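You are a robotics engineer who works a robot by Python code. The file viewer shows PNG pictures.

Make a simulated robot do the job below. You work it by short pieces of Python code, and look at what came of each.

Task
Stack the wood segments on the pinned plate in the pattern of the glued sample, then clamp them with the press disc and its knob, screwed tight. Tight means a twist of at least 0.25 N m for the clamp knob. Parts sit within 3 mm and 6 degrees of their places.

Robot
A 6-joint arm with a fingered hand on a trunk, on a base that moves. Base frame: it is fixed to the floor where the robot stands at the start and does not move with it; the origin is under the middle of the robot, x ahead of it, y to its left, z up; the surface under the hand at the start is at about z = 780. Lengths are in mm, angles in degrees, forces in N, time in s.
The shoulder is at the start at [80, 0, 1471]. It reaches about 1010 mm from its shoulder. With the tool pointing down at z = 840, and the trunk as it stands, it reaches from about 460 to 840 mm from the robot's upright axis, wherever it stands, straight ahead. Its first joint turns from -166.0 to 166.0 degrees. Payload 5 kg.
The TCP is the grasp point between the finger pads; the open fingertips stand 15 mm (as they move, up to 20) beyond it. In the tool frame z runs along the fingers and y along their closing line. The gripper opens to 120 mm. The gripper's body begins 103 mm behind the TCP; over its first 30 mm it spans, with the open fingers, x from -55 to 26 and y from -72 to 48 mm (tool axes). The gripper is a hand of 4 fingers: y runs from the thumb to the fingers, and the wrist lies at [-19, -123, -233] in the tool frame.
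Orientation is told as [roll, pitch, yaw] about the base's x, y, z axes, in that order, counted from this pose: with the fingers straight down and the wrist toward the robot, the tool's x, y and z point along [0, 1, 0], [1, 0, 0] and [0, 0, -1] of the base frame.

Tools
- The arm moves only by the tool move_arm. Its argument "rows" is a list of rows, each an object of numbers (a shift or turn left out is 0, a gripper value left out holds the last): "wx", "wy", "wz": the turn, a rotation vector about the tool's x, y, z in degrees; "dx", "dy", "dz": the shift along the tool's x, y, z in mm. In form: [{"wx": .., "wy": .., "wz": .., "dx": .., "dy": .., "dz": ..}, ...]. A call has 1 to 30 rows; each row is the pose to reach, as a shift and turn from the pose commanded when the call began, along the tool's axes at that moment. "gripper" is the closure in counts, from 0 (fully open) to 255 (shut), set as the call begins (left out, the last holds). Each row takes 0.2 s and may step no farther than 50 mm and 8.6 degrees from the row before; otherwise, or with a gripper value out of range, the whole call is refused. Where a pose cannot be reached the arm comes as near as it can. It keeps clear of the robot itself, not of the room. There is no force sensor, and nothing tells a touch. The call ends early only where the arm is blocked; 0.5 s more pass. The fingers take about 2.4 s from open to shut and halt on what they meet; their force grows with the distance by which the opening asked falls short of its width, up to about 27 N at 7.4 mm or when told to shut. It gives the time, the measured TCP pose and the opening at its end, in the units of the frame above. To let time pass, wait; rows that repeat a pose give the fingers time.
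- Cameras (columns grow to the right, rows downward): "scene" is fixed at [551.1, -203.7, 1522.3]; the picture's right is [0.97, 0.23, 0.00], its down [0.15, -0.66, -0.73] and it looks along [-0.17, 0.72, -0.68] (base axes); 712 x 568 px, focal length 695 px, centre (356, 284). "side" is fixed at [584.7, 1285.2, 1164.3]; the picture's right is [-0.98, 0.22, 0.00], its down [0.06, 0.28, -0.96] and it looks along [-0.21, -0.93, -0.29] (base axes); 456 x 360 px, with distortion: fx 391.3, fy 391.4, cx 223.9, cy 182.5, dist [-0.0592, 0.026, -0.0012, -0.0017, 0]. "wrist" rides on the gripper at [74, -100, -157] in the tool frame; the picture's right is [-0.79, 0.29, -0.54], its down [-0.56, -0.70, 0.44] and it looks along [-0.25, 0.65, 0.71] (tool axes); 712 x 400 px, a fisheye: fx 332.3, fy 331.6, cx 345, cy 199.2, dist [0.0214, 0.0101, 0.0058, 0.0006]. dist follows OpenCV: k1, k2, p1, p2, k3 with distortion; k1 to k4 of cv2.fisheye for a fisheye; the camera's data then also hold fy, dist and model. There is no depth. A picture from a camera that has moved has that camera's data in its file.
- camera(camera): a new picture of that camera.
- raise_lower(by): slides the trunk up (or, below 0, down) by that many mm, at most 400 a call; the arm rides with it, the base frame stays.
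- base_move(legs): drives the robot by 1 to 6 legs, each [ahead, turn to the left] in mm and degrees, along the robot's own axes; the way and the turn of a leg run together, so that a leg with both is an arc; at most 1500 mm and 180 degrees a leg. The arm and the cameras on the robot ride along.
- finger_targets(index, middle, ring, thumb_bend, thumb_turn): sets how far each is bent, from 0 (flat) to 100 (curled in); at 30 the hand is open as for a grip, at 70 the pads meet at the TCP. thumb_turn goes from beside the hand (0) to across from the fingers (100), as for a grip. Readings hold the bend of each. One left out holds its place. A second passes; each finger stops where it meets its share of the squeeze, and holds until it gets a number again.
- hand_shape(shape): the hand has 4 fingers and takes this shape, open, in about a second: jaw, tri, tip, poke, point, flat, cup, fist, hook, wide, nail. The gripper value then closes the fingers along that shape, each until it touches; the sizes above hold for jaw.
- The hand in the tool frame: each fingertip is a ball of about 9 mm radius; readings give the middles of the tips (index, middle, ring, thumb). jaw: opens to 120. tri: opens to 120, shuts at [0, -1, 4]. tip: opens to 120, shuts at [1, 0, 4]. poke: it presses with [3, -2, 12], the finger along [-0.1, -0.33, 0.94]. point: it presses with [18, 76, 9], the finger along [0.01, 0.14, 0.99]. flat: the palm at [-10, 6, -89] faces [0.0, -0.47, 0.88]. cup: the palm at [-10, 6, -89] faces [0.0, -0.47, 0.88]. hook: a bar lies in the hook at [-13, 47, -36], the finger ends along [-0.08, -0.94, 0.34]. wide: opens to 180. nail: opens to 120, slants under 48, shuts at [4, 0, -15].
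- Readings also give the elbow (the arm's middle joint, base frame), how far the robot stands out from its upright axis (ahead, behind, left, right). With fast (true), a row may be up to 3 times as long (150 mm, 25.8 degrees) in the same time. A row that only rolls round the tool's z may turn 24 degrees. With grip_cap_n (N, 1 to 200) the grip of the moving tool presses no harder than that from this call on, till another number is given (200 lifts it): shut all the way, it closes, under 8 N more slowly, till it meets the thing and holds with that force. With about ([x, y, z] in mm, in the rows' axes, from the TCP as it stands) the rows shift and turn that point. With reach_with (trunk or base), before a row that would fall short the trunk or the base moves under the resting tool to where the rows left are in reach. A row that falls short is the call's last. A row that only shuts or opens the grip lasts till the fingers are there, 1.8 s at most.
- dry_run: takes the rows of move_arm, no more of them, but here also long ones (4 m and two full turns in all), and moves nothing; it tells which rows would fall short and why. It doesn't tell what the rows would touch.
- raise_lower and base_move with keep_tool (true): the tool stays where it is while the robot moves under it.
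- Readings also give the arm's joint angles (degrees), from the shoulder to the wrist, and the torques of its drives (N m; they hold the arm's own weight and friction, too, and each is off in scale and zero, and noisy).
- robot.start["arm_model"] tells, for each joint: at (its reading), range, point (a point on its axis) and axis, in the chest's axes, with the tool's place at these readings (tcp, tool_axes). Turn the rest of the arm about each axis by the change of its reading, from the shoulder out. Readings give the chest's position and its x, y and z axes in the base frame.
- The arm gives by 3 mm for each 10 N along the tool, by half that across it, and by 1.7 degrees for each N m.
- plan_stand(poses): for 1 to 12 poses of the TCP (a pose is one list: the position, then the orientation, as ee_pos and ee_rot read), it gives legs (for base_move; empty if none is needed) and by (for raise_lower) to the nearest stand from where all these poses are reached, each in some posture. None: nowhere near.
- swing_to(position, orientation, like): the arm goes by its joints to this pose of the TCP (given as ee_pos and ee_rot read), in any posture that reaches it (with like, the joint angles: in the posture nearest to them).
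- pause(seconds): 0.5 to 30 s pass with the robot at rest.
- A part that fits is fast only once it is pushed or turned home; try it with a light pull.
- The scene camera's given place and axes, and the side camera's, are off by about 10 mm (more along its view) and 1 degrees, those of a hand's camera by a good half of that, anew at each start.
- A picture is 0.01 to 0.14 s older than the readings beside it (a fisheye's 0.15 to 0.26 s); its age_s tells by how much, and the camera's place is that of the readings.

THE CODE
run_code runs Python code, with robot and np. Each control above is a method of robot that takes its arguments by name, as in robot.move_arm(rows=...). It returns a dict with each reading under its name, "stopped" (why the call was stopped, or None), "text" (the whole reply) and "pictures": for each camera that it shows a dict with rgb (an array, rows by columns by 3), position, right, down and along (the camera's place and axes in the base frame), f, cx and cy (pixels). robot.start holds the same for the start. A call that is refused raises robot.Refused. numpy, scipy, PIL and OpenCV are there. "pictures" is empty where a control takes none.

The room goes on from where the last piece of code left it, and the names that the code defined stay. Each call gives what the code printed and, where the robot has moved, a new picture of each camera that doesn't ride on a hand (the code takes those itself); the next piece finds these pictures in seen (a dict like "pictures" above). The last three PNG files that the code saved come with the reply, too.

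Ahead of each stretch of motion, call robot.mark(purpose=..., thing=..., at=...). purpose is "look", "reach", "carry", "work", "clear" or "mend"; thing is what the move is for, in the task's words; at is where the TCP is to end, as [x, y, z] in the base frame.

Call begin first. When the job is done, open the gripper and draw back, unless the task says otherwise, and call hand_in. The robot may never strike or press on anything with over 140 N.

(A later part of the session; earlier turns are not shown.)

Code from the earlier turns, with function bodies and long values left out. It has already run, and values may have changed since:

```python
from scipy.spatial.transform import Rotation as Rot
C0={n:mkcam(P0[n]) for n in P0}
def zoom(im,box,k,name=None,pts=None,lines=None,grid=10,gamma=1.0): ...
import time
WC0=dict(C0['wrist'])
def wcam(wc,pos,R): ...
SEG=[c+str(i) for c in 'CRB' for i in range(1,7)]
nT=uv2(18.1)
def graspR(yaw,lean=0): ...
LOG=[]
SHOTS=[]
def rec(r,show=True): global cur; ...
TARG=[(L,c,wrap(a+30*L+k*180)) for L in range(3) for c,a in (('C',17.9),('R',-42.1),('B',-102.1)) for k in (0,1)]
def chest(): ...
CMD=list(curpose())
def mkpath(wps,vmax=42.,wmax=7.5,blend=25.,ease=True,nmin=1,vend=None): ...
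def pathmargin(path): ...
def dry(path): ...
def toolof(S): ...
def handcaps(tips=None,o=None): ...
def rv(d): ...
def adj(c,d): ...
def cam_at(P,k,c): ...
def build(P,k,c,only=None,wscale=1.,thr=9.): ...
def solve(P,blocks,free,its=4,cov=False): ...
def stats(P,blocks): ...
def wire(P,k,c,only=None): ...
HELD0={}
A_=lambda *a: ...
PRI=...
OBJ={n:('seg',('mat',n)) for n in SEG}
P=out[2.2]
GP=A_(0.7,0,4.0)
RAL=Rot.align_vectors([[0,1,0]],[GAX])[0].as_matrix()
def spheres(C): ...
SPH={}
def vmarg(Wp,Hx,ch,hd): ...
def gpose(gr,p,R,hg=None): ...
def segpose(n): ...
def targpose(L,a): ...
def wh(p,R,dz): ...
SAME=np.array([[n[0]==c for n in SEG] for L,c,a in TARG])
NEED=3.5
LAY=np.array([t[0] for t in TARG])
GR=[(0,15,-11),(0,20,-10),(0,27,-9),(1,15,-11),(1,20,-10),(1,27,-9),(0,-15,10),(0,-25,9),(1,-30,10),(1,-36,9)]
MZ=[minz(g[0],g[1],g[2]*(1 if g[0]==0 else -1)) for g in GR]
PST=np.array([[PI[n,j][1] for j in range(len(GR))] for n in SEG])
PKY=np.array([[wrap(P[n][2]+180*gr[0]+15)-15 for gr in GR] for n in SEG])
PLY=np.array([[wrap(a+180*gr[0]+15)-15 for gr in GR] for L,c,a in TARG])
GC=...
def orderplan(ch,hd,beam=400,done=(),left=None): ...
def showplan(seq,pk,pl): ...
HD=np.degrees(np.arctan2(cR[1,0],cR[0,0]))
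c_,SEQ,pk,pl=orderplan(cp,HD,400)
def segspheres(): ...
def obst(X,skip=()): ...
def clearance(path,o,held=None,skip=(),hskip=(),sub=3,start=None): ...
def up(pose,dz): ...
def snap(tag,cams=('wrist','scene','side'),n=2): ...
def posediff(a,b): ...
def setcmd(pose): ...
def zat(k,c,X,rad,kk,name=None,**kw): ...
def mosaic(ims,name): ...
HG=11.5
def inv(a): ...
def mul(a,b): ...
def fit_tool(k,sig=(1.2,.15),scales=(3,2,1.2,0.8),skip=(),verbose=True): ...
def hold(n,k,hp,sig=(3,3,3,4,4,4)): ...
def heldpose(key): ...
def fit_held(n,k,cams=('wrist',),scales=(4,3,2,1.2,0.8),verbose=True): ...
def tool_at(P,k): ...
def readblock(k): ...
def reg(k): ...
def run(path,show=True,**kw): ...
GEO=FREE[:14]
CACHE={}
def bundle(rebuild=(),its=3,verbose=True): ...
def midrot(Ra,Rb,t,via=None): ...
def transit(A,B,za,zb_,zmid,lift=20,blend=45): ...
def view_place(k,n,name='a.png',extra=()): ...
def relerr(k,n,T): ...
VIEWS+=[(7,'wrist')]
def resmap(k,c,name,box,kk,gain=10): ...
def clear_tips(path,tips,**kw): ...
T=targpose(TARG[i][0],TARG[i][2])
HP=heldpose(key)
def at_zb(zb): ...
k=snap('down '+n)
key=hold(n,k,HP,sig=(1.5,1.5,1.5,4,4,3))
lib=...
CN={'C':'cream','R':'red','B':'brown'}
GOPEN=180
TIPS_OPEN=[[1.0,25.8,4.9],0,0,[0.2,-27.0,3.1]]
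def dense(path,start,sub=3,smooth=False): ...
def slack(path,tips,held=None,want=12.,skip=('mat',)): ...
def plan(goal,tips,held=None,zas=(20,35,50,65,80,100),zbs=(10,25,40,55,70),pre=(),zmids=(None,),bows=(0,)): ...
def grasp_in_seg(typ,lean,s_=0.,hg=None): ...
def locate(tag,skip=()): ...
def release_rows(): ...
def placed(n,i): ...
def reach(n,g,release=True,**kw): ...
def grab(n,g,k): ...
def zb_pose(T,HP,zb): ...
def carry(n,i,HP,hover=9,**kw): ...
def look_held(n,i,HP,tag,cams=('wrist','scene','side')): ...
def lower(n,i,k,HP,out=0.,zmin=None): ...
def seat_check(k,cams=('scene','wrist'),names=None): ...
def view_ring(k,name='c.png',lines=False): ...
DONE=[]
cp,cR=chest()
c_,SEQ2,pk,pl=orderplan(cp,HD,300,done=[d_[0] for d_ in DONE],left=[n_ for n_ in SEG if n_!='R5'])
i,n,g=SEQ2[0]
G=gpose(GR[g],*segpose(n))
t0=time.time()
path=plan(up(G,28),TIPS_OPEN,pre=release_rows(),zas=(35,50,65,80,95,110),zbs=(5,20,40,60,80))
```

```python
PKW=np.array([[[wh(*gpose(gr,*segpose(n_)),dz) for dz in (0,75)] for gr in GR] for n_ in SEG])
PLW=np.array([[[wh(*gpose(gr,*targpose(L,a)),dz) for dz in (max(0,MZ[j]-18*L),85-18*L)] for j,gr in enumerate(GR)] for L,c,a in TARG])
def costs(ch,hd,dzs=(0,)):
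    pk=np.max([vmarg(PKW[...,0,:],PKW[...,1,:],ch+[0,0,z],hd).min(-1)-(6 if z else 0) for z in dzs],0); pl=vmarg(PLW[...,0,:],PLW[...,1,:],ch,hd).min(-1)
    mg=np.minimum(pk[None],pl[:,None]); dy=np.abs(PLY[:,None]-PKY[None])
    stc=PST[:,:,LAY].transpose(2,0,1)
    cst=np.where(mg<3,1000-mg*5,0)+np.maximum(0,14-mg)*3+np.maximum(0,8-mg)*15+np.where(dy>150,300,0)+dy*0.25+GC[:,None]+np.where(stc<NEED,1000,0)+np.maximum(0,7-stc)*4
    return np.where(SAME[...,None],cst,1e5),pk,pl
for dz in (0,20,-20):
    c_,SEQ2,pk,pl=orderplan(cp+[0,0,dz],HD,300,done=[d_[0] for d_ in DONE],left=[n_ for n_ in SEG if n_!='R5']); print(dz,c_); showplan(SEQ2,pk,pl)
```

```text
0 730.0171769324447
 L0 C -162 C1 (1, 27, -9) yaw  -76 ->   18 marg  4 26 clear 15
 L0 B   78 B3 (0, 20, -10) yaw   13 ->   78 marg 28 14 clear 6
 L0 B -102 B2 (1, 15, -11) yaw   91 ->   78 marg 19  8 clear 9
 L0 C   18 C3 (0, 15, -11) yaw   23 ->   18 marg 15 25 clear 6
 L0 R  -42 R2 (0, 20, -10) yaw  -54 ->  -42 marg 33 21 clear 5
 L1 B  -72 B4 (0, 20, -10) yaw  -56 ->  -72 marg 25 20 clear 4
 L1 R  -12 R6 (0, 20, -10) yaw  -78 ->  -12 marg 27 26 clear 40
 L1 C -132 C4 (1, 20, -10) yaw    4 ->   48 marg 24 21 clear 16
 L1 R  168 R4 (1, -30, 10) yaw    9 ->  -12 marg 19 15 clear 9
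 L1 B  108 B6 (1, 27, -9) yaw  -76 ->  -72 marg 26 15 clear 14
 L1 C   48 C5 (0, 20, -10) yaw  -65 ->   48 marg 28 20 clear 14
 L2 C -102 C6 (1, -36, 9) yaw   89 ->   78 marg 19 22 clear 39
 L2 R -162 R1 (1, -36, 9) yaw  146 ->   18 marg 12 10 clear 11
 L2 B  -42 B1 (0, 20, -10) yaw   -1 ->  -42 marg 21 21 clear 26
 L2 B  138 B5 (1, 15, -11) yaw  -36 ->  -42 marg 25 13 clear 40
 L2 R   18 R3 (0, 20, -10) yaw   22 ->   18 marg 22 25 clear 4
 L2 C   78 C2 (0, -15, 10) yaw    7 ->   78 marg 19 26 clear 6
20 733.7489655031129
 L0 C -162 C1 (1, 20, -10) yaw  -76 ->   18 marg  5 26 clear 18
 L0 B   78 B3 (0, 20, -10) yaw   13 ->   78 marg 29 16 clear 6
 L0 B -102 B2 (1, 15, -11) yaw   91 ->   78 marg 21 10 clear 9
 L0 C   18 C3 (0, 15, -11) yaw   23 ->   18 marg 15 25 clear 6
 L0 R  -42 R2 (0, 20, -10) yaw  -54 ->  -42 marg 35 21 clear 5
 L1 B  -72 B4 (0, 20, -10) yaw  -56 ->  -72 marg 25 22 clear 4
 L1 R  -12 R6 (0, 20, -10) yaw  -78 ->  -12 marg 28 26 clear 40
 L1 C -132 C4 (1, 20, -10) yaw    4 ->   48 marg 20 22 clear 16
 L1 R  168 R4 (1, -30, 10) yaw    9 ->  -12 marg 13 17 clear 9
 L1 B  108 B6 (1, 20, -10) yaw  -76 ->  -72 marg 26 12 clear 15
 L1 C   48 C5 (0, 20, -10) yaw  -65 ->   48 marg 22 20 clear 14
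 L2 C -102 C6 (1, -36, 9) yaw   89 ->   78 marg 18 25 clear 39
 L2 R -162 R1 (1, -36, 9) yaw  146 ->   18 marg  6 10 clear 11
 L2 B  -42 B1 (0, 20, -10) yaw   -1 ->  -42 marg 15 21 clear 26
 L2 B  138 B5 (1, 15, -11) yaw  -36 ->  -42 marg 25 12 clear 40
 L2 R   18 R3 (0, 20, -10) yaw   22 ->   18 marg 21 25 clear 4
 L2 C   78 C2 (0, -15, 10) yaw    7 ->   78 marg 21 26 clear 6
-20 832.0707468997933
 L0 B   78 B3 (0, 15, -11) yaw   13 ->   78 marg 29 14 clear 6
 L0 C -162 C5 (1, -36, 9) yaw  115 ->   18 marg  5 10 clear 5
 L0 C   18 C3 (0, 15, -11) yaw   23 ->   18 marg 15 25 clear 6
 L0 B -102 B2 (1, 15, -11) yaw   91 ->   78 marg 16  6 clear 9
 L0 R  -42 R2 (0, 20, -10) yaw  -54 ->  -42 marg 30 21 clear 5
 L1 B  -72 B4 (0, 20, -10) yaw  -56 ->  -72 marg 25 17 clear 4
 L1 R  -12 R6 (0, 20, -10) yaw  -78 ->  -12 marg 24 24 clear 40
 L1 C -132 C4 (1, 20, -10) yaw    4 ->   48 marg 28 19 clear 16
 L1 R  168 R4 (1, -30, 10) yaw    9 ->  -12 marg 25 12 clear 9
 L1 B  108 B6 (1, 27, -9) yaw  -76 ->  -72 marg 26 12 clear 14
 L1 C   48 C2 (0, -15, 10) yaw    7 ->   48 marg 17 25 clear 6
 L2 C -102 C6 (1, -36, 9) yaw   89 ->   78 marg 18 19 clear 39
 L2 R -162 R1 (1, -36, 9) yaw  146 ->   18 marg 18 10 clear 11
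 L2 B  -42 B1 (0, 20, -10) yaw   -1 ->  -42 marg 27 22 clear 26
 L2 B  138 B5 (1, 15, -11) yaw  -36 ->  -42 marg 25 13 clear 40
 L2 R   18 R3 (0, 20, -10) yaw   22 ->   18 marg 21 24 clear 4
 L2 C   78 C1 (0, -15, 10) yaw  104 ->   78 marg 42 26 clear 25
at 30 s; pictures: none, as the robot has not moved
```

```python
c_,SEQ2,pk,pl=orderplan(cp,HD,300,done=[d_[0] for d_ in DONE],left=[n_ for n_ in SEG if n_!='R5'])
ii=SEQ2[0][0]
for n_ in ('C1','C4','C5','C6'): print(n_,pk[SEG.index(n_)].round(0))
print(pl[ii].round(0))
for g_ in (4,5):
    G=gpose(GR[g_],*segpose('C1'))
    for zb_ in (5,30,60):
        for bow in (0,-50,-90):
            w=transit(CMD,up(G,28),50,zb_,None); a,b=w[0],w[-2]; w=[a,((a[0]+b[0])/2+bow*nT,midrot(a[1],b[1],0.4)),b,w[-1]]
            path=mkpath(w,blend=40); print(GR[g_],zb_,bow,pathmargin(path).round(0),slack(path,TIPS_OPEN))
```

```text
C1 [ 30.  24.  11.   1.   2.   4.  40.  31. -43. -52.]
C4 [-84. -89. -96.  26.  24.  22. -63. -62.   8.  -0.]
C5 [ 24.  28.  33. -78. -87. -99. -32. -51.  -5.  -1.]
C6 [18. 22. 27.  5.  4. -9.  2. -1. 14. 19.]
[-24. -24. -23.  21.  23.  26. -25. -25.   9.  10.]
(1, 20, -10) 5 0 [12. 13. 16. 17. 12.  8.  5.  2.  2.  3.  4.] (-17.6, 'Rs2_-162', 8, -5.6)
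(1, 20, -10) 5 -50 [12. 13. 13. 16. 11.  6.  3.  1.  0.  1.  3.  4.] (-4.9, 'Rs2_-162', 9, 7.1)
(1, 20, -10) 5 -90 [12. 12. 10. 11.  8.  3. -0. -1. -1.  0.  2.  4.] (0.8, 'rod', 0, 3.4)
(1, 20, -10) 30 0 [12. 13. 16. 17. 12.  7.  4.  1. -1. -1.  2.  4.] (0.4, 'rod', 1, 3.6)
(1, 20, -10) 30 -50 [12. 13. 13. 15.  9.  3.  0. -2. -2. -1.  2.  4.] (0.8, 'rod', 0, 3.4)
(1, 20, -10) 30 -90 [12. 12. 11. 11.  8.  2. -2. -3. -4. -3. -1.  2.  4.] (0.8, 'rod', 0, 3.4)
(1, 20, -10) 60 0 [12. 13. 16. 16. 11.  6.  2. -2. -4. -5. -2.  2.  4.] (0.4, 'rod', 1, 4.4)
(1, 20, -10) 60 -50 [12. 13. 13. 14.  8.  2. -2. -4. -5. -5. -2.  2.  4.] (0.8, 'rod', 0, 3.4)
(1, 20, -10) 60 -90 [12. 12. 11. 11.  8.  1. -3. -5. -6. -7. -6. -2.  2.  4.] (0.8, 'rod', 0, 3.4)
(1, 27, -9) 5 0 [12. 13. 15. 18. 14. 10.  7.  5.  4.  5.  6.] (-17.8, 'Rs2_-162', 8, -5.8)
(1, 27, -9) 5 -50 [12. 12. 12. 14. 12.  8.  5.  3.  2.  3.  5.  6.] (-5.4, 'Rs2_-162', 9, 6.6)
(1, 27, -9) 5 -90 [12. 12. 10. 10. 10.  4.  1.  1.  1.  2.  4.  6.] (0.8, 'rod', 0, 3.4)
(1, 27, -9) 30 0 [12. 13. 15. 18. 13.  9.  6.  3.  1.  1.  4.  6.] (0.4, 'rod', 1, 3.6)
(1, 27, -9) 30 -50 [12. 12. 12. 15. 10.  5.  2.  0. -0.  1.  4.  6.] (0.8, 'rod', 0, 3.4)
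(1, 27, -9) 30 -90 [12. 12. 10. 10. 10.  4.  0. -1. -2. -1.  1.  4.  6.] (0.8, 'rod', 0, 3.4)
(1, 27, -9) 60 0 [12. 13. 15. 17. 12.  8.  4.  1. -1. -2.  1.  4.  6.] (0.4, 'rod', 1, 4.4)
(1, 27, -9) 60 -50 [12. 13. 12. 15.  9.  4.  0. -2. -3. -3.  0.  4.  6.] (0.8, 'rod', 0, 3.4)
(1, 27, -9) 60 -90 [12. 12. 10. 10.  9.  3. -1. -3. -4. -4. -3.  0.  4.  6.] (0.8, 'rod', 0, 3.4)
at 30 s; pictures: none, as the robot has not moved
```

```python
lib=r'''
def plan(goal,tips,held=None,zas=(20,35,50,65,80,100),zbs=(10,25,40,55,70),pre=(),bows=(0,),rbs=(1.,),ras=(0.,),mmin=2.5):
    save=(CMD[0].copy(),CMD[1].copy()); A=pre[-1] if pre else save; cands=[]
    for za in zas:
        for zb_ in zbs:
            for rb in rbs:
              for ra in ras:
                for bow in bows:
                    a=(A[0]+[0,0,za],midrot(A[1],goal[1],ra)); b=(goal[0]+[0,0,zb_],midrot(A[1],goal[1],rb)); w=[a,b,goal]
                    if bow:
                        d=b[0]-a[0]; s_=A_(-d[1],d[0],0)/np.hypot(d[0],d[1]); w=[a,((a[0]+b[0])/2+bow*s_,midrot(a[1],b[1],0.5)),b,goal]
                    pts=np.array([A[0]]+[x[0] for x in w]); cands.append((np.linalg.norm(np.diff(pts,axis=0),axis=1).sum()+(1-rb+ra)*10,za,zb_,(ra,rb),bow,w))
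    cands.sort(key=lambda c:c[0]); best=None
    for L,za,zb_,rb,bow,w in cands:
        setcmd(A); path=mkpath(w,blend=40); mg=pathmargin(path).min(); sl=slack(path,tips,held) if mg>mmin else (-99,'reach',0); setcmd(save)
        sc=min(sl[0],0)+min(mg-mmin,0)
        if best is None or sc>best[0]: best=(sc,list(pre)+path,(za,zb_,rb,bow),sl,mg)
        if sc>=0: break
    print('  plan',best[2],'slack',best[3],'joint margin %.0f'%best[4],'rows',len(best[1]))
    assert best[0]>=0,'no clear path'
    return best[1]
def reach(n,g,release=True,**kw):
    G=gpose(GR[g],*segpose(n)); pre=release_rows() if release else []
    path=plan(up(G,28),TIPS_OPEN,pre=pre,zas=(35,50,65,80,95,110),zbs=(5,20,35,50,70),**kw)
    d=dry(path); assert d.startswith('every row'),d
    robot.mark(purpose='reach',thing=CN[n[0]]+' wood segment',at=G[0].round(0).tolist())
    run(path,gripper=GOPEN)
    return locate('hover '+n)
def view_hover(k,n,name='a.png'):
    zoom(SHOTS[k]['wrist']['rgb'],(0,0,712,400),2,name,gamma=0.8,grid=0,lines=wire(P,k,'wrist',[x for x in SHOTS[k]['objs'] if x in SEG or x=='disc']))
'''
exec(lib); open('lib8.py','w').write(lib)
i,n,g=SEQ2[0]; g=4
k,st,d=reach(n,g,rbs=(1,0.6,0.3),bows=(0,40))
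seat_check(k); view_hover(k,n); view_ring(k,lines=False)
```

```text
plan (35, 35, (0.0, 0.6), 0) slack (0.1, 'pins', 2, 12.1) joint margin 3 rows 15
t 34.3 at [277.9 734.6 836.8] read err [ 1.95 -0.34 -1.42] [ 0.05 -0.06 -0.24] open 36.9 tips [1.8, 26.9, 5.2] [0.7, -28.9, 2.8] rows 15
  hover C1 k 9 tool-cmd [ 1.37 -1.02 -1.11] [ 0.16 -0.1  -0.22] sd [0.04 0.06 0.08] fit (2357, 0.25)
  seat R5 [-0.32  0.08  0.41  0.3   0.71  0.97] sd z 0.2 {(9, 'scene'): (52, 0.23), (9, 'wrist'): (53, 0.42)}
at 34 s; pictures: scene, side, a.png, c.png
```

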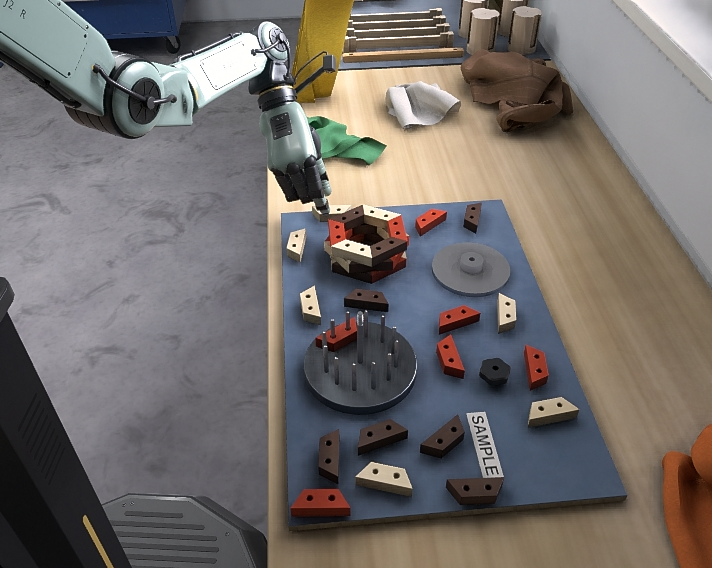

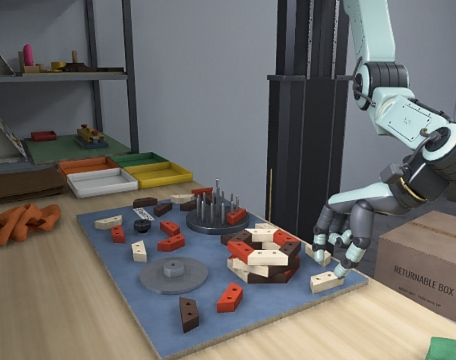

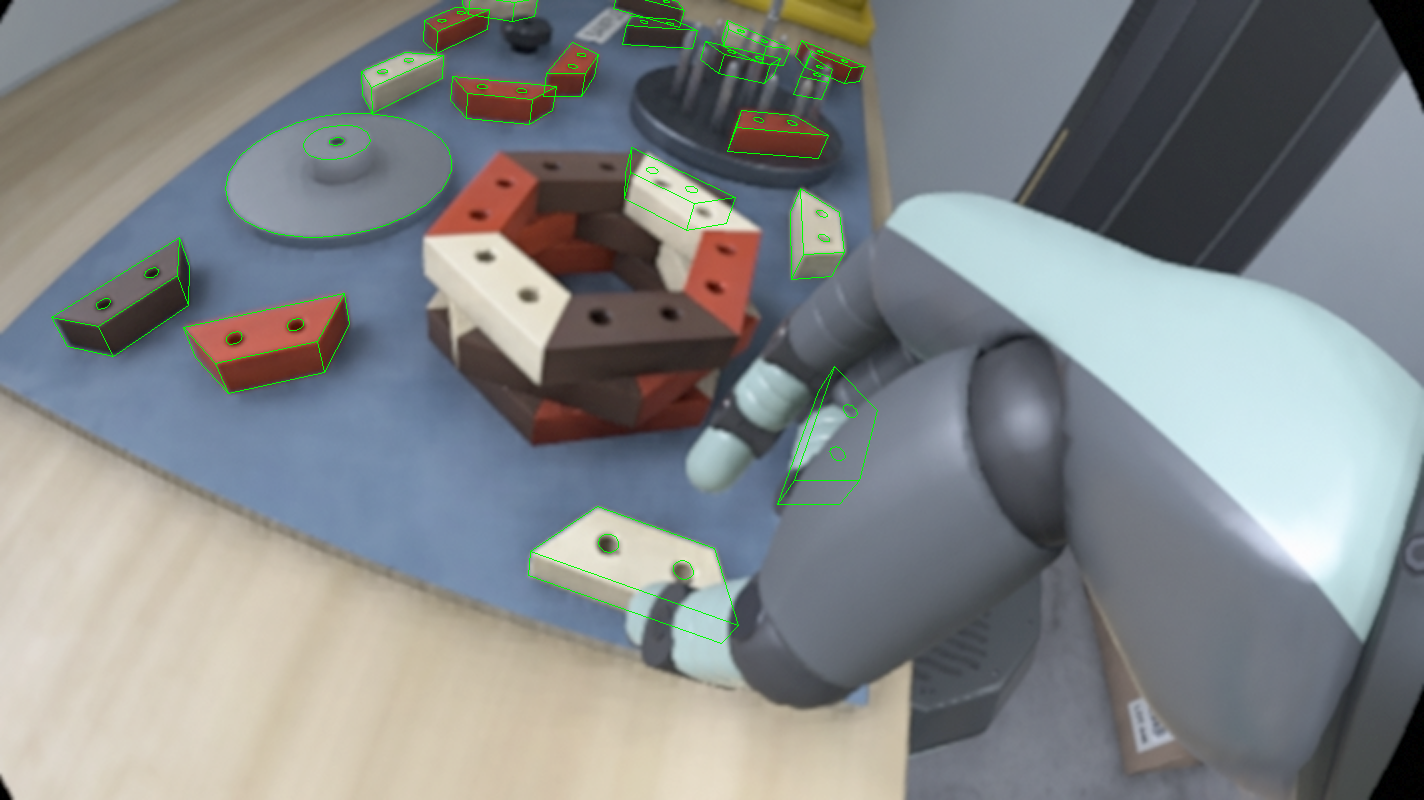

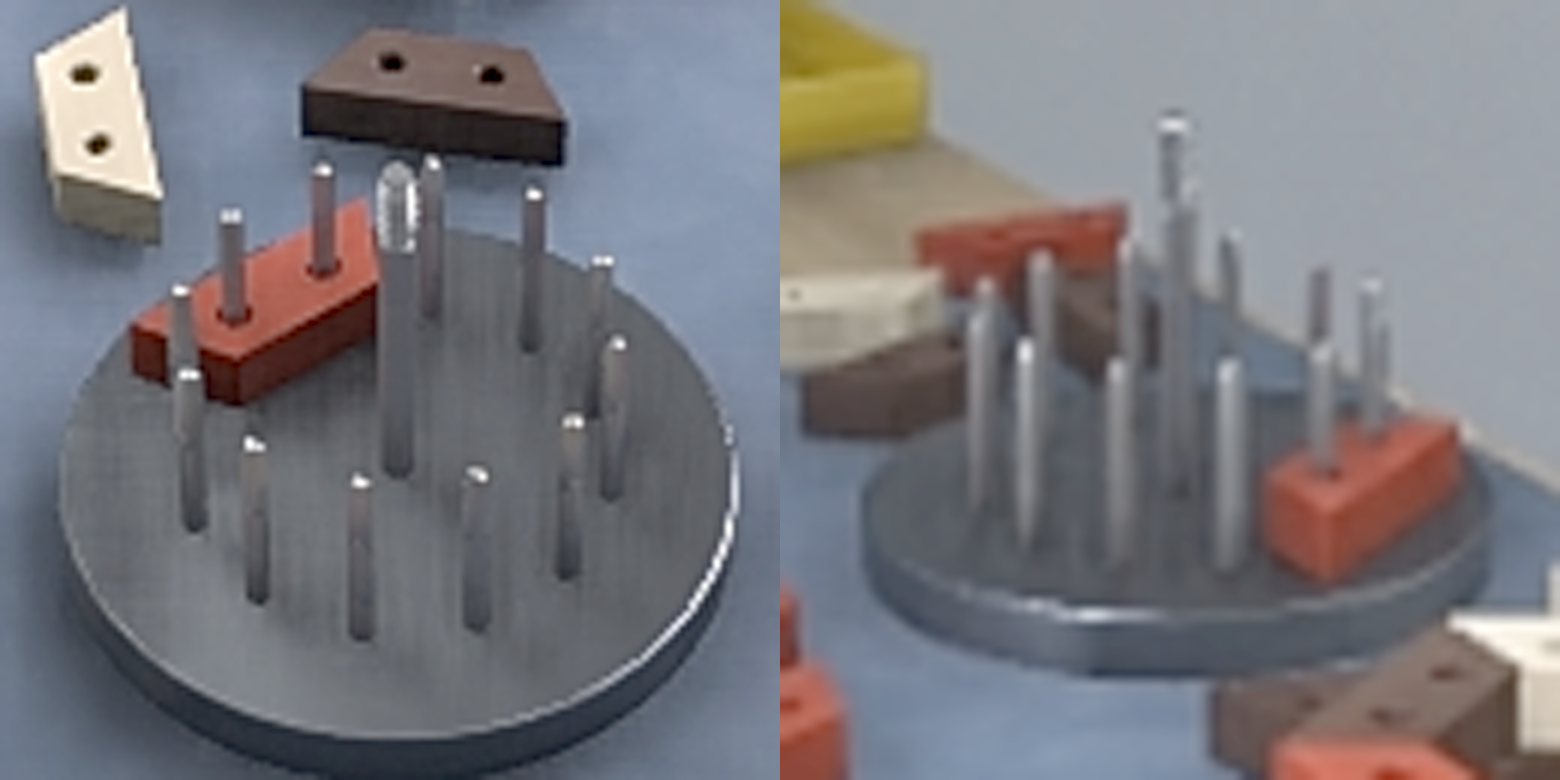

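```python
lib=r'''
def cam_at(P,k,c):
    if c=='scene': return adj(C0['scene'],P['sc'])
    if c=='side': return adj(C0['side'],P['sd'])
    w=adj(WC0,P['wc']); d=P['wi']; w['f']=w['f']+d[0]; w['fy']=w['fy']+d[0]+d[4]; w['cx']=w['cx']+d[1]; w['cy']=w['cy']+d[2]; w['dist']=w['dist']+[d[3]*0.01,0,0,0]
    return wcam(w,*tool_at(P,k))
def cam_keys(k,c): return ['sc'] if c=='scene' else ['sd'] if c=='side' else ['wc','wi','t%d'%k,'T0']
'''
exec(lib); open('lib9.py','w').write(lib)
P['wi']=np.zeros(5); PRI['wi']=(0,A_(2,2,2,.5,.5)); GEO=GEO+['wi']
VIEWS+=[(8,'wrist'),(9,'wrist')]; PRI['t8']=(0,A_(1.5,1.5,2,.15,.15,.15)); PRI['t7']=PRI['t8']
bundle(rebuild=list(VIEWS)); print(P['wi']); bundle(rebuild=list(VIEWS)); print(P['wi'],P['rh'],P['sc'],P['sd'])
resmap(9,'wrist','a.png',(0,0,440,400),3,gain=8)
```

```text
{(0, 'scene'): (2275, 0.13), (0, 'side'): (1156, 0.17), (1, 'wrist'): (1161, 0.14), (2, 'wrist'): (316, 0.26), (3, 'wrist'): (1882, 0.17), (4, 'wrist'): (1920, 0.17), (5, 'wrist'): (422, 0.1), (6, 'wrist'): (395, 0.1), (7, 'wrist'): (1449, 0.18), (8, 'wrist'): (1533, 0.19), (9, 'wrist'): (2329, 0.19)}
  wc [-1.25  2.53  5.35  0.05 -0.13 -0.09] [0.46 0.48 0.81 0.07 0.09 0.06]
  zm [793.77] [0.68]
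  T0 [ 0.2  -0.09 -0.53 -0.   -0.06 -0.02] [0.46 0.47 0.45 0.06 0.06 0.06]
  pl [410.58 408.33  17.56] [0.47 0.44 0.1 ]
  g [12.7  11.37 34.48 20.56 18.  ] [0.04 0.04 0.04 0.04 0.03]
  Rp [49.01] [0.06]
  plg [77.71 15.48  2.87 52.    4.04 95.  ] [0.1  0.16 0.04 0.01 0.14 0.01]
  t4 [-0.12  0.21  0.33 -0.07  0.05 -0.02] [0.41 0.41 0.34 0.06 0.07 0.05]
  t5 [ 0.3  -0.19 -0.43  0.02 -0.04  0.01] [0.32 0.32 0.32 0.08 0.08 0.06]
  t6 [-0.02 -0.01 -0.28  0.14 -0.13  0.12] [0.32 0.32 0.32 0.07 0.08 0.06]
  t7 [-1.03 -0.46  1.6  -0.06 -0.02  0.1 ] [0.39 0.42 0.38 0.06 0.06 0.05]
  t8 [-0.63  0.46  3.21 -0.19  0.01 -0.03] [0.39 0.42 0.37 0.06 0.06 0.05]
  t9 [ 0.34 -0.07  0.96  0.02 -0.09 -0.2 ] [0.74 0.72 0.58 0.07 0.06 0.06]
[-1.41 -0.63 -0.48 -0.02  0.43]
{(0, 'scene'): (2273, 0.13), (0, 'side'): (1165, 0.17), (1, 'wrist'): (1162, 0.14), (2, 'wrist'): (321, 0.27), (3, 'wrist'): (1867, 0.17), (4, 'wrist'): (1930, 0.17), (5, 'wrist'): (424, 0.11), (6, 'wrist'): (395, 0.11), (7, 'wrist'): (1450, 0.18), (8, 'wrist'): (1538, 0.19), (9, 'wrist'): (2312, 0.19)}
  wc [-1.27  2.58  5.36  0.05 -0.12 -0.09] [0.46 0.48 0.81 0.07 0.09 0.06]
  zm [793.77] [0.68]
  T0 [ 0.2  -0.09 -0.52 -0.   -0.06 -0.02] [0.46 0.47 0.45 0.06 0.06 0.06]
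  pl [410.56 408.31  17.56] [0.47 0.44 0.1 ]
  g [12.71 11.37 34.49 20.57 17.99] [0.04 0.04 0.04 0.04 0.03]
  Rp [49.01] [0.06]
  plg [77.71 15.52  2.87 52.    4.05 95.  ] [0.1  0.16 0.04 0.01 0.14 0.01]
  t4 [-0.13  0.21  0.32 -0.07  0.04 -0.02] [0.41 0.41 0.34 0.06 0.07 0.05]
  t5 [ 0.3  -0.2  -0.42  0.02 -0.04  0.01] [0.32 0.32 0.32 0.08 0.08 0.06]
  t6 [-0.02 -0.01 -0.28  0.14 -0.13  0.12] [0.32 0.32 0.32 0.07 0.08 0.06]
  t7 [-1.03 -0.45  1.62 -0.07 -0.01  0.09] [0.39 0.42 0.38 0.06 0.06 0.05]
  t8 [-0.64  0.46  3.24 -0.2   0.02 -0.03] [0.39 0.42 0.37 0.06 0.06 0.05]
  t9 [ 0.34 -0.07  0.92  0.02 -0.09 -0.2 ] [0.74 0.72 0.58 0.07 0.06 0.06]
[-1.5  -0.63 -0.49 -0.    0.45] [3.75 3.3  3.67] [-8.86 -6.86 12.11 -0.17 -0.46 -0.79] [ 4.56  1.03 -4.24 -0.2   0.03  0.04]
at 34 s; pictures: a.png
```

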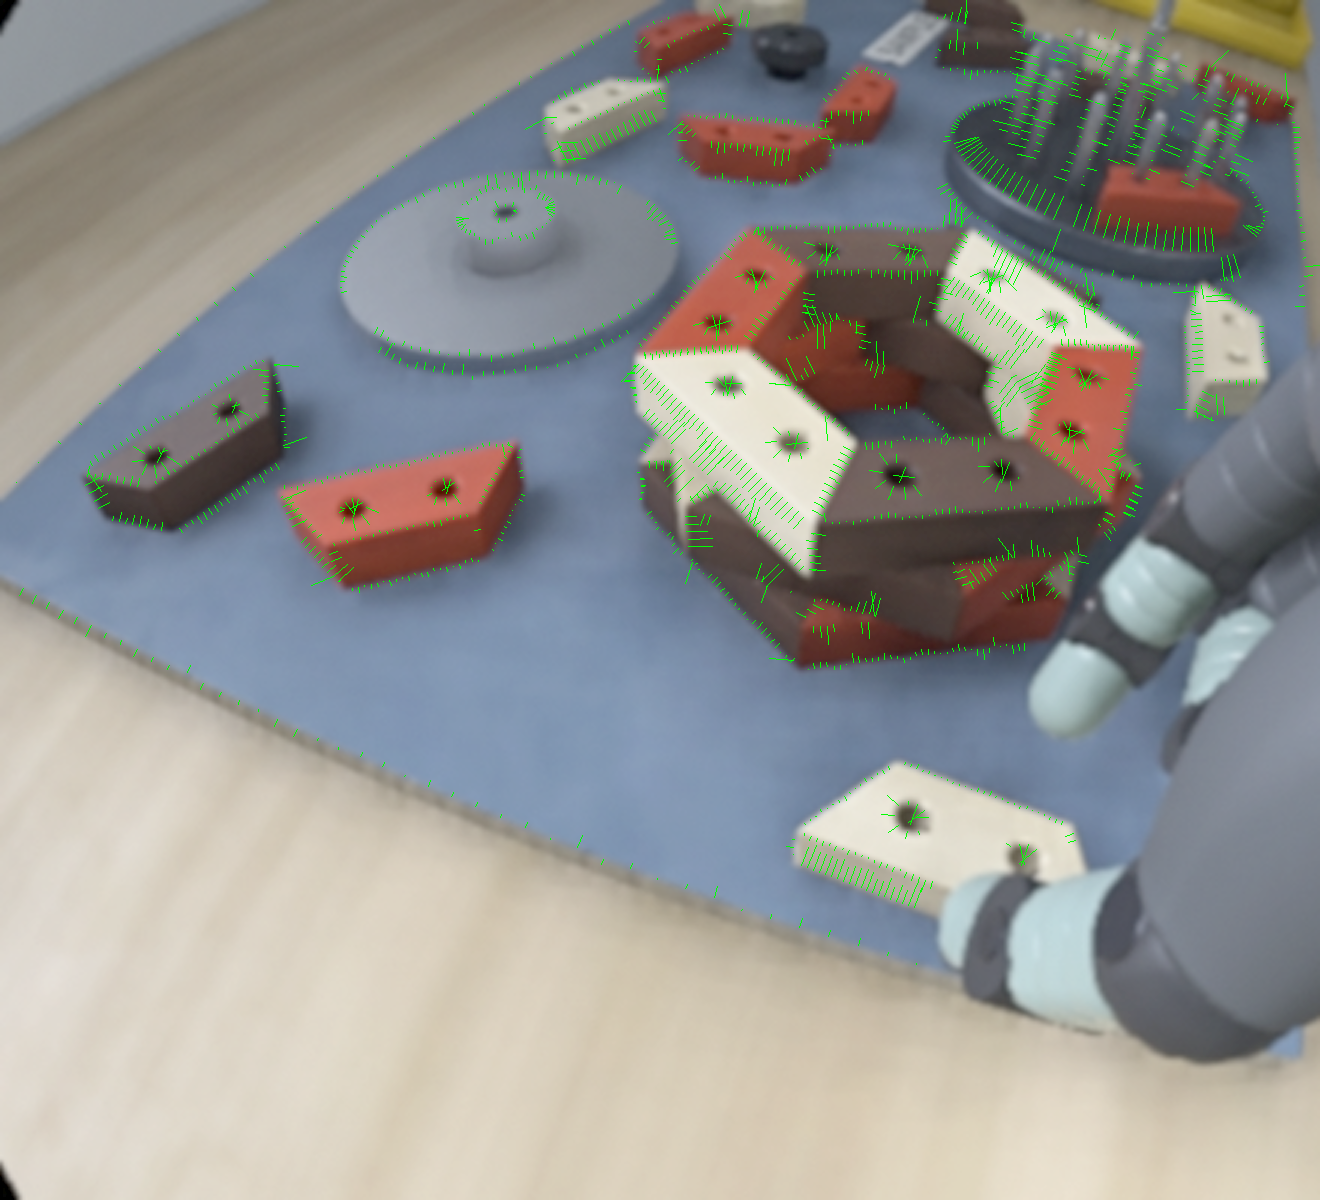

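```python
src=open('lib2.py').read(); a_=src.index('def samples'); b_=src.index('GKEYS=')
exec(src[a_:b_].replace("Wt+=[1.6 if f1==5 else 1.]*n","Wt+=[2.4 if min(Fr[f1],Fr[f2])>0 else 1.4 if f1==5 else 1.]*n"))
GOPEN=185; TIPS_OPEN=[[1.2,25.7,5.0],0,0,[0.4,-27.5,3.0]]
k,HP,st=grab(n,g,9)
zat(k,'wrist',CMD[0],85,5,'b.png',gamma=0.8,grid=0,lines=wire(P,k,'wrist',[n]))
k,HP,e,st=carry(n,i,HP,ras=(0,0.2,0.4),bows=(0,-40,-80))
view_place(k,n)
```

```text
grasp clearance [('mat', (1.6, 2)), ('C1', (4.4, 1)), ('C2', (17.6, 2)), ('Rs1_168', (26.3, 0))]
t 36.9 at [277.4 734.7 808.8] read err [-0.39  0.54 -1.11] [ 0.15 -0.04  0.17] open 21.6 tips [2.6, 17.2, 4.2] [-0.1, -20.0, 2.8] rows 1
  grip C1 k 10 tool-cmd [-0.54  1.84 -0.09] [ 0.19 -0.03  0.27] sd [0.05 0.07 0.08] fit (2139, 0.19)
held [ 1.29 -0.23 -0.13  0.47  2.74  1.01] sd [0.21 0.18 0.27 0.75 0.45 0.43] {(10, 'wrist'): (139, 0.2)}
  plan (65, 35, (0.2, 1.0), 0) slack (5.8, 'rod', 14, 9.6) joint margin 6 rows 15
t 40.7 at [369.2 382.1 885.3] read err [-2.46 -1.83  1.21] [-0.46  0.3  -0.44] open 20.4 tips [1.7, 17.6, 4.8] [-0.1, -19.7, 2.7] rows 15
  over pins C1 k 11 tool-cmd [-2.17 -1.39  1.4 ] [-0.3   0.3  -0.41] sd [0.07 0.06 0.08] fit (2010, 0.19)
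held [-0.62 -0.22 -0.26 -1.3  -3.19  0.08] sd [0.24 0.21 0.36 0.88 0.46 0.5 ] {(11, 'wrist'): (138, 0.14), (11, 'scene'): (1, 1.16), (11, 'side'): (7, 0.45)}
  segment vs its place [ 1.88  0.51 62.09] [-1.12 -3.56 -0.34]
at 41 s; pictures: scene, side, b.png, a.png
```

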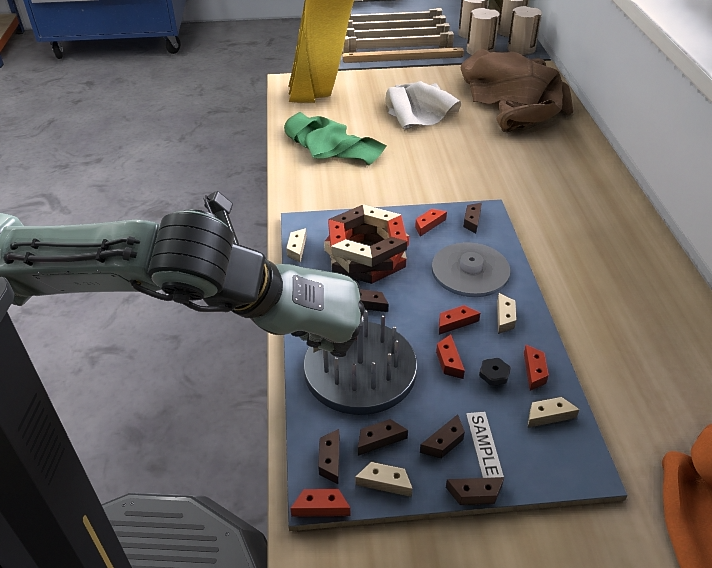

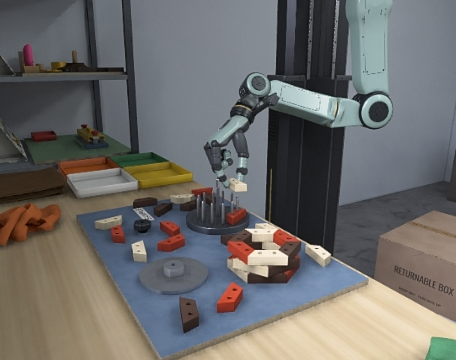

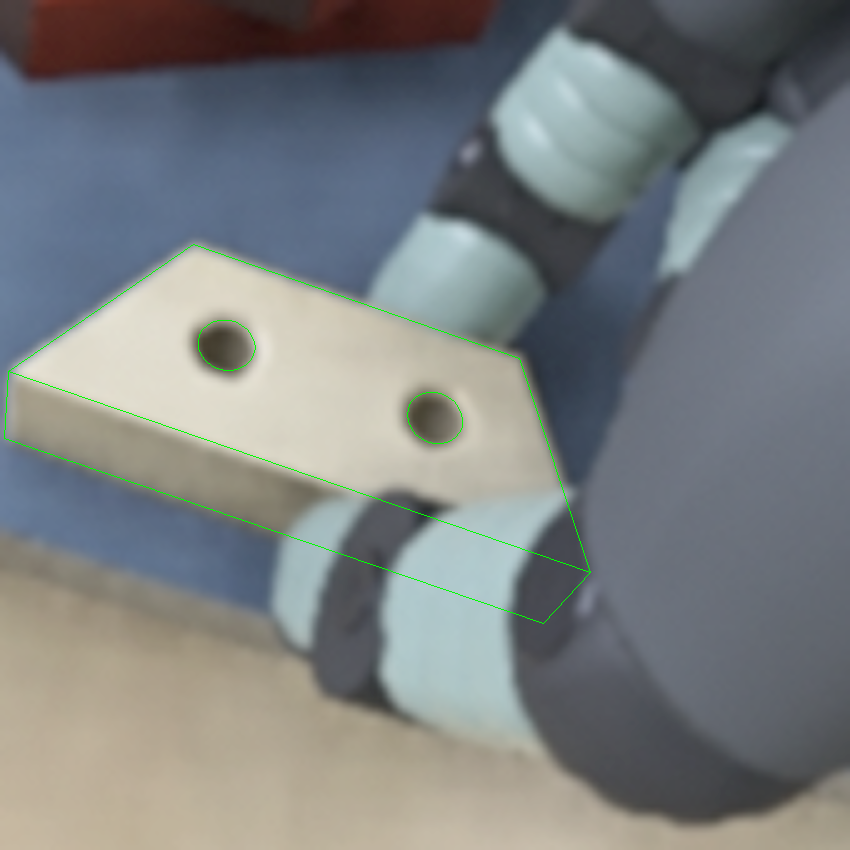

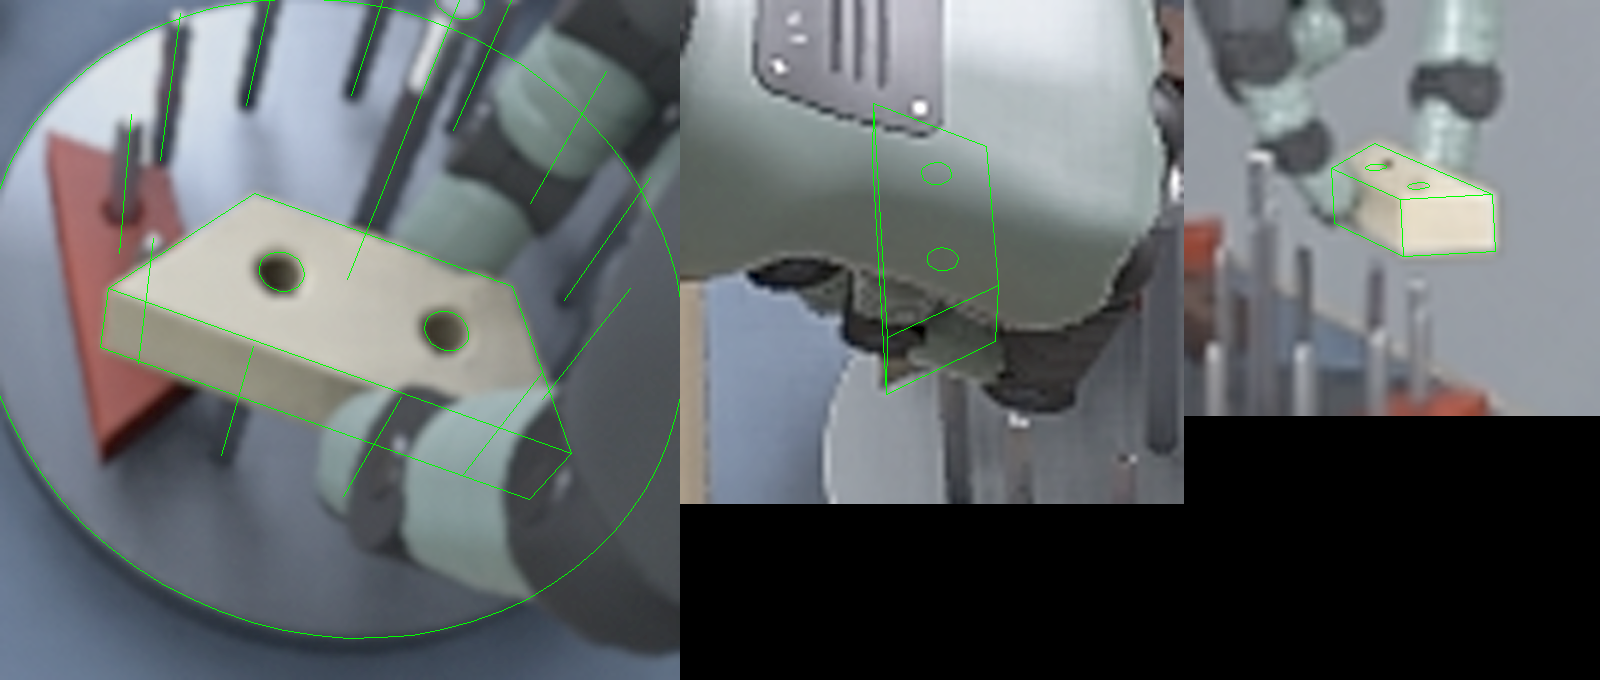

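```python
src=open('lib7.py').read(); a_=src.index('def grab'); b_=src.index('def zb_pose')
exec(src[a_:b_].replace("sig=(4,1.5,0.4,1.2,1.2,4)","sig=(4,1.5,0.3,0.2,0.2,4)"))
k,HP2,e,zb=lower(n,i,k,HP)
view_place(k,n)
```

```text
lower to 0.0 seat 0 [('R5', (21.8, 0)), ('R5', (23.7, 0)), ('B4', (55.4, 0))]
t 43.0 at [367.7 381.8 824.8] read err [ 1.11 -0.7   7.73] [ 0.08 -0.75  0.22] open 20.7 tips [2.8, 18.3, 3.8] [2.4, -19.1, 3.2] rows 10
  down C1 k 12 tool-cmd [ 1.24 -0.13  1.37] [-0.02 -0.42  0.1 ] sd [0.11 0.05 0.17] fit (875, 0.42)
held [-1.32 -0.87  4.66 -1.49 -0.32 -0.8 ] sd [0.34 0.29 0.48 1.25 0.46 0.67] {(12, 'wrist'): (118, 0.23)}
  segment vs its place [-2.52 -0.35  6.02] [-1.35  0.08 -0.7 ]
at 43 s; pictures: scene, side, a.png
```

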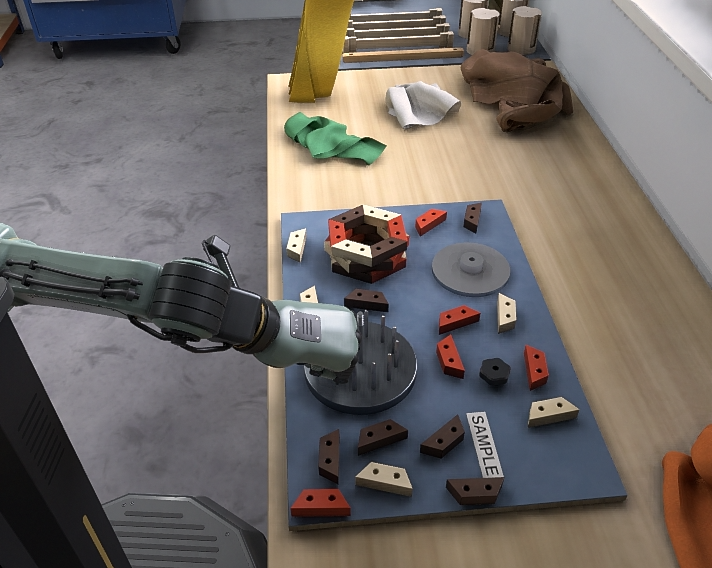

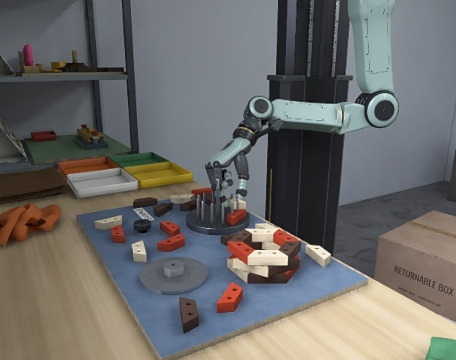

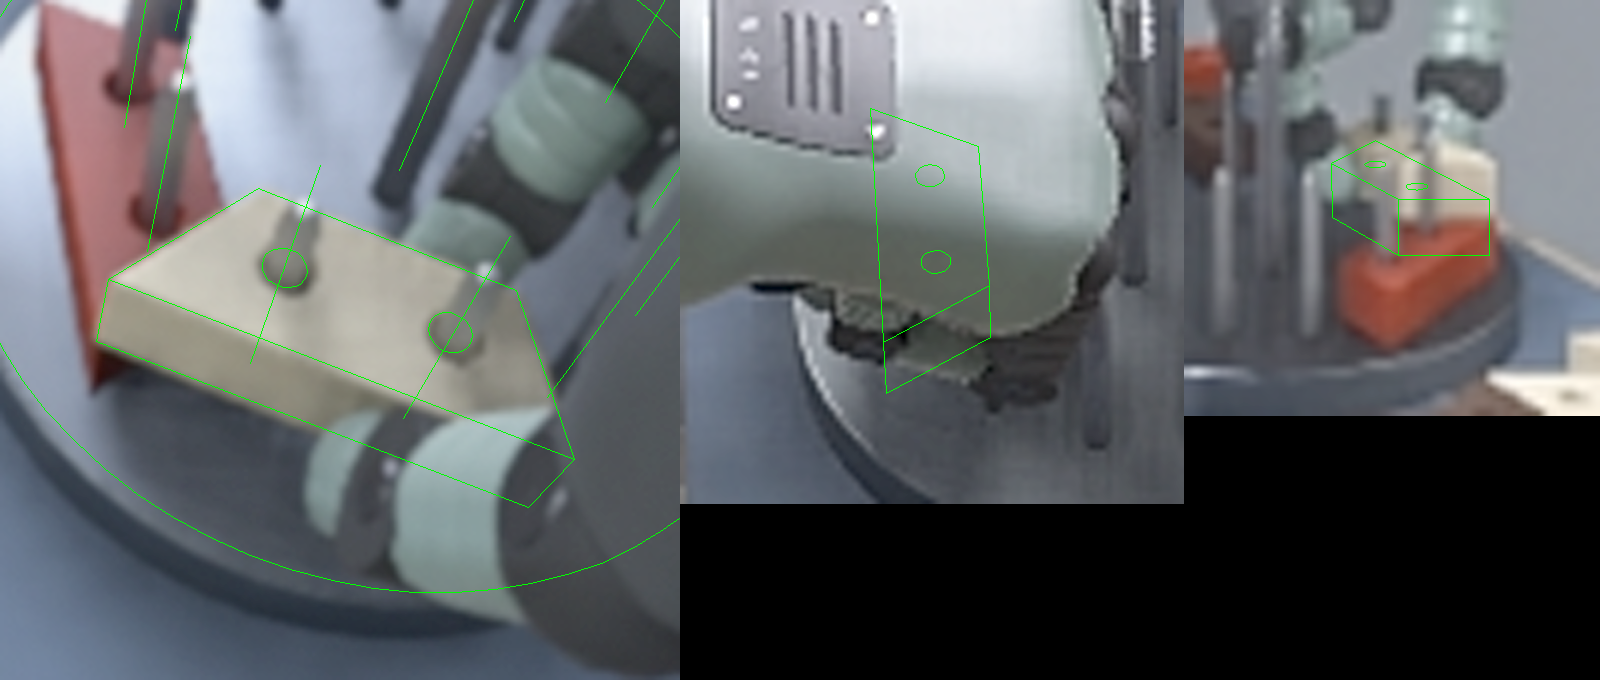

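```python
src=open('lib3.py').read(); a_=src.index('def obst'); b_=src.index('def clearance')
exec(src[a_:b_].replace("if n in skip or st[0]=='held'","if (n in skip and n!='plate') or st[0]=='held'"))
k=12; CM12=SHOTS[k]['cmd']; print(LOG[-1]['joint torques'],LOG[-2]['joint torques'],LOG[-1]['fingertips'],LOG[-1]['bend'])
P['t12']=np.zeros(6); t=tool_at(P,k); rd=toolof(SHOTS[k]); P['t12']=np.concatenate([rd[0]-t[0],Rot.from_matrix(rd[1]@t[1].T).as_rotvec(degrees=True)])
PRI['t12']=(P['t12'].copy(),A_(2,2,2,.3,.3,.3)); only=[x for x,(kind,st_) in SHOTS[k]['objs'].items() if st_[0] in('mat','smp','plate')]
for ws in (2.5,1.6,1,0.8):
    B=build(P,k,'wrist',only=only,wscale=ws,thr=6)
    if ws>1.5:
        for b in B: b['f']=(lambda P,f=b['f'],ws=ws:f(P)/ws**1.5)
    solve(P,B,['t12'],3)
print(stats(P,B),posediff(tool_at(P,k),CM12))
PRI['h12']=(0,A_(3,3,6,5,5,5)); B=fit_held(n,k,cams=('wrist','side')); T=targpose(TARG[i][0],TARG[i][2]); print(relerr(k,n,T))
E=tool_at(P,k); print(clear_tips([E],cur['fingertips'],start=E,skip=['mat'],sub=1))
view_place(k,n,extra=['R5'])
zoom(SHOTS[k]['wrist']['rgb'],(0,0,712,400),2,'b.png',gamma=0.8,grid=0,lines=wire(P,k,'wrist',SEG+['plate','disc']))
```

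```text
[-0.85, -2.01, 1.85, 2.64, -1.43, 0.3, -0.26] [-1.77, 2.06, 1.35, 8.8, 0.95, 1.13, 0.31] [[2.8, 18.3, 3.8], [-11.3, -2.3, -69.5], [-32.9, -5.4, -76.7], [2.4, -19.1, 3.2]] [64.0, 100.0, 100.0, 64.0, 100.0]
{(12, 'wrist'): (2102, 0.21)} (array([ 1.32, -0.05,  8.81]), array([ 0.06, -0.46,  0.11]))
held [ 0.41 -1.59  7.35 -5.65 -0.04  0.67] sd [0.29 0.21 0.41 0.83 0.43 0.48] {(12, 'wrist'): (120, 0.12), (12, 'side'): (4, 0.19)}
(array([-0.87, -1.13, 16.15]), array([-5.56,  0.4 ,  0.8 ]))
[('pins', (-6.3, 0)), ('rod', (9.9, 0)), ('plate', (11.3, 0)), ('R5', (22.2, 0)), ('B4', (60.8, 0))]
at 43 s; pictures: a.png, b.png
```

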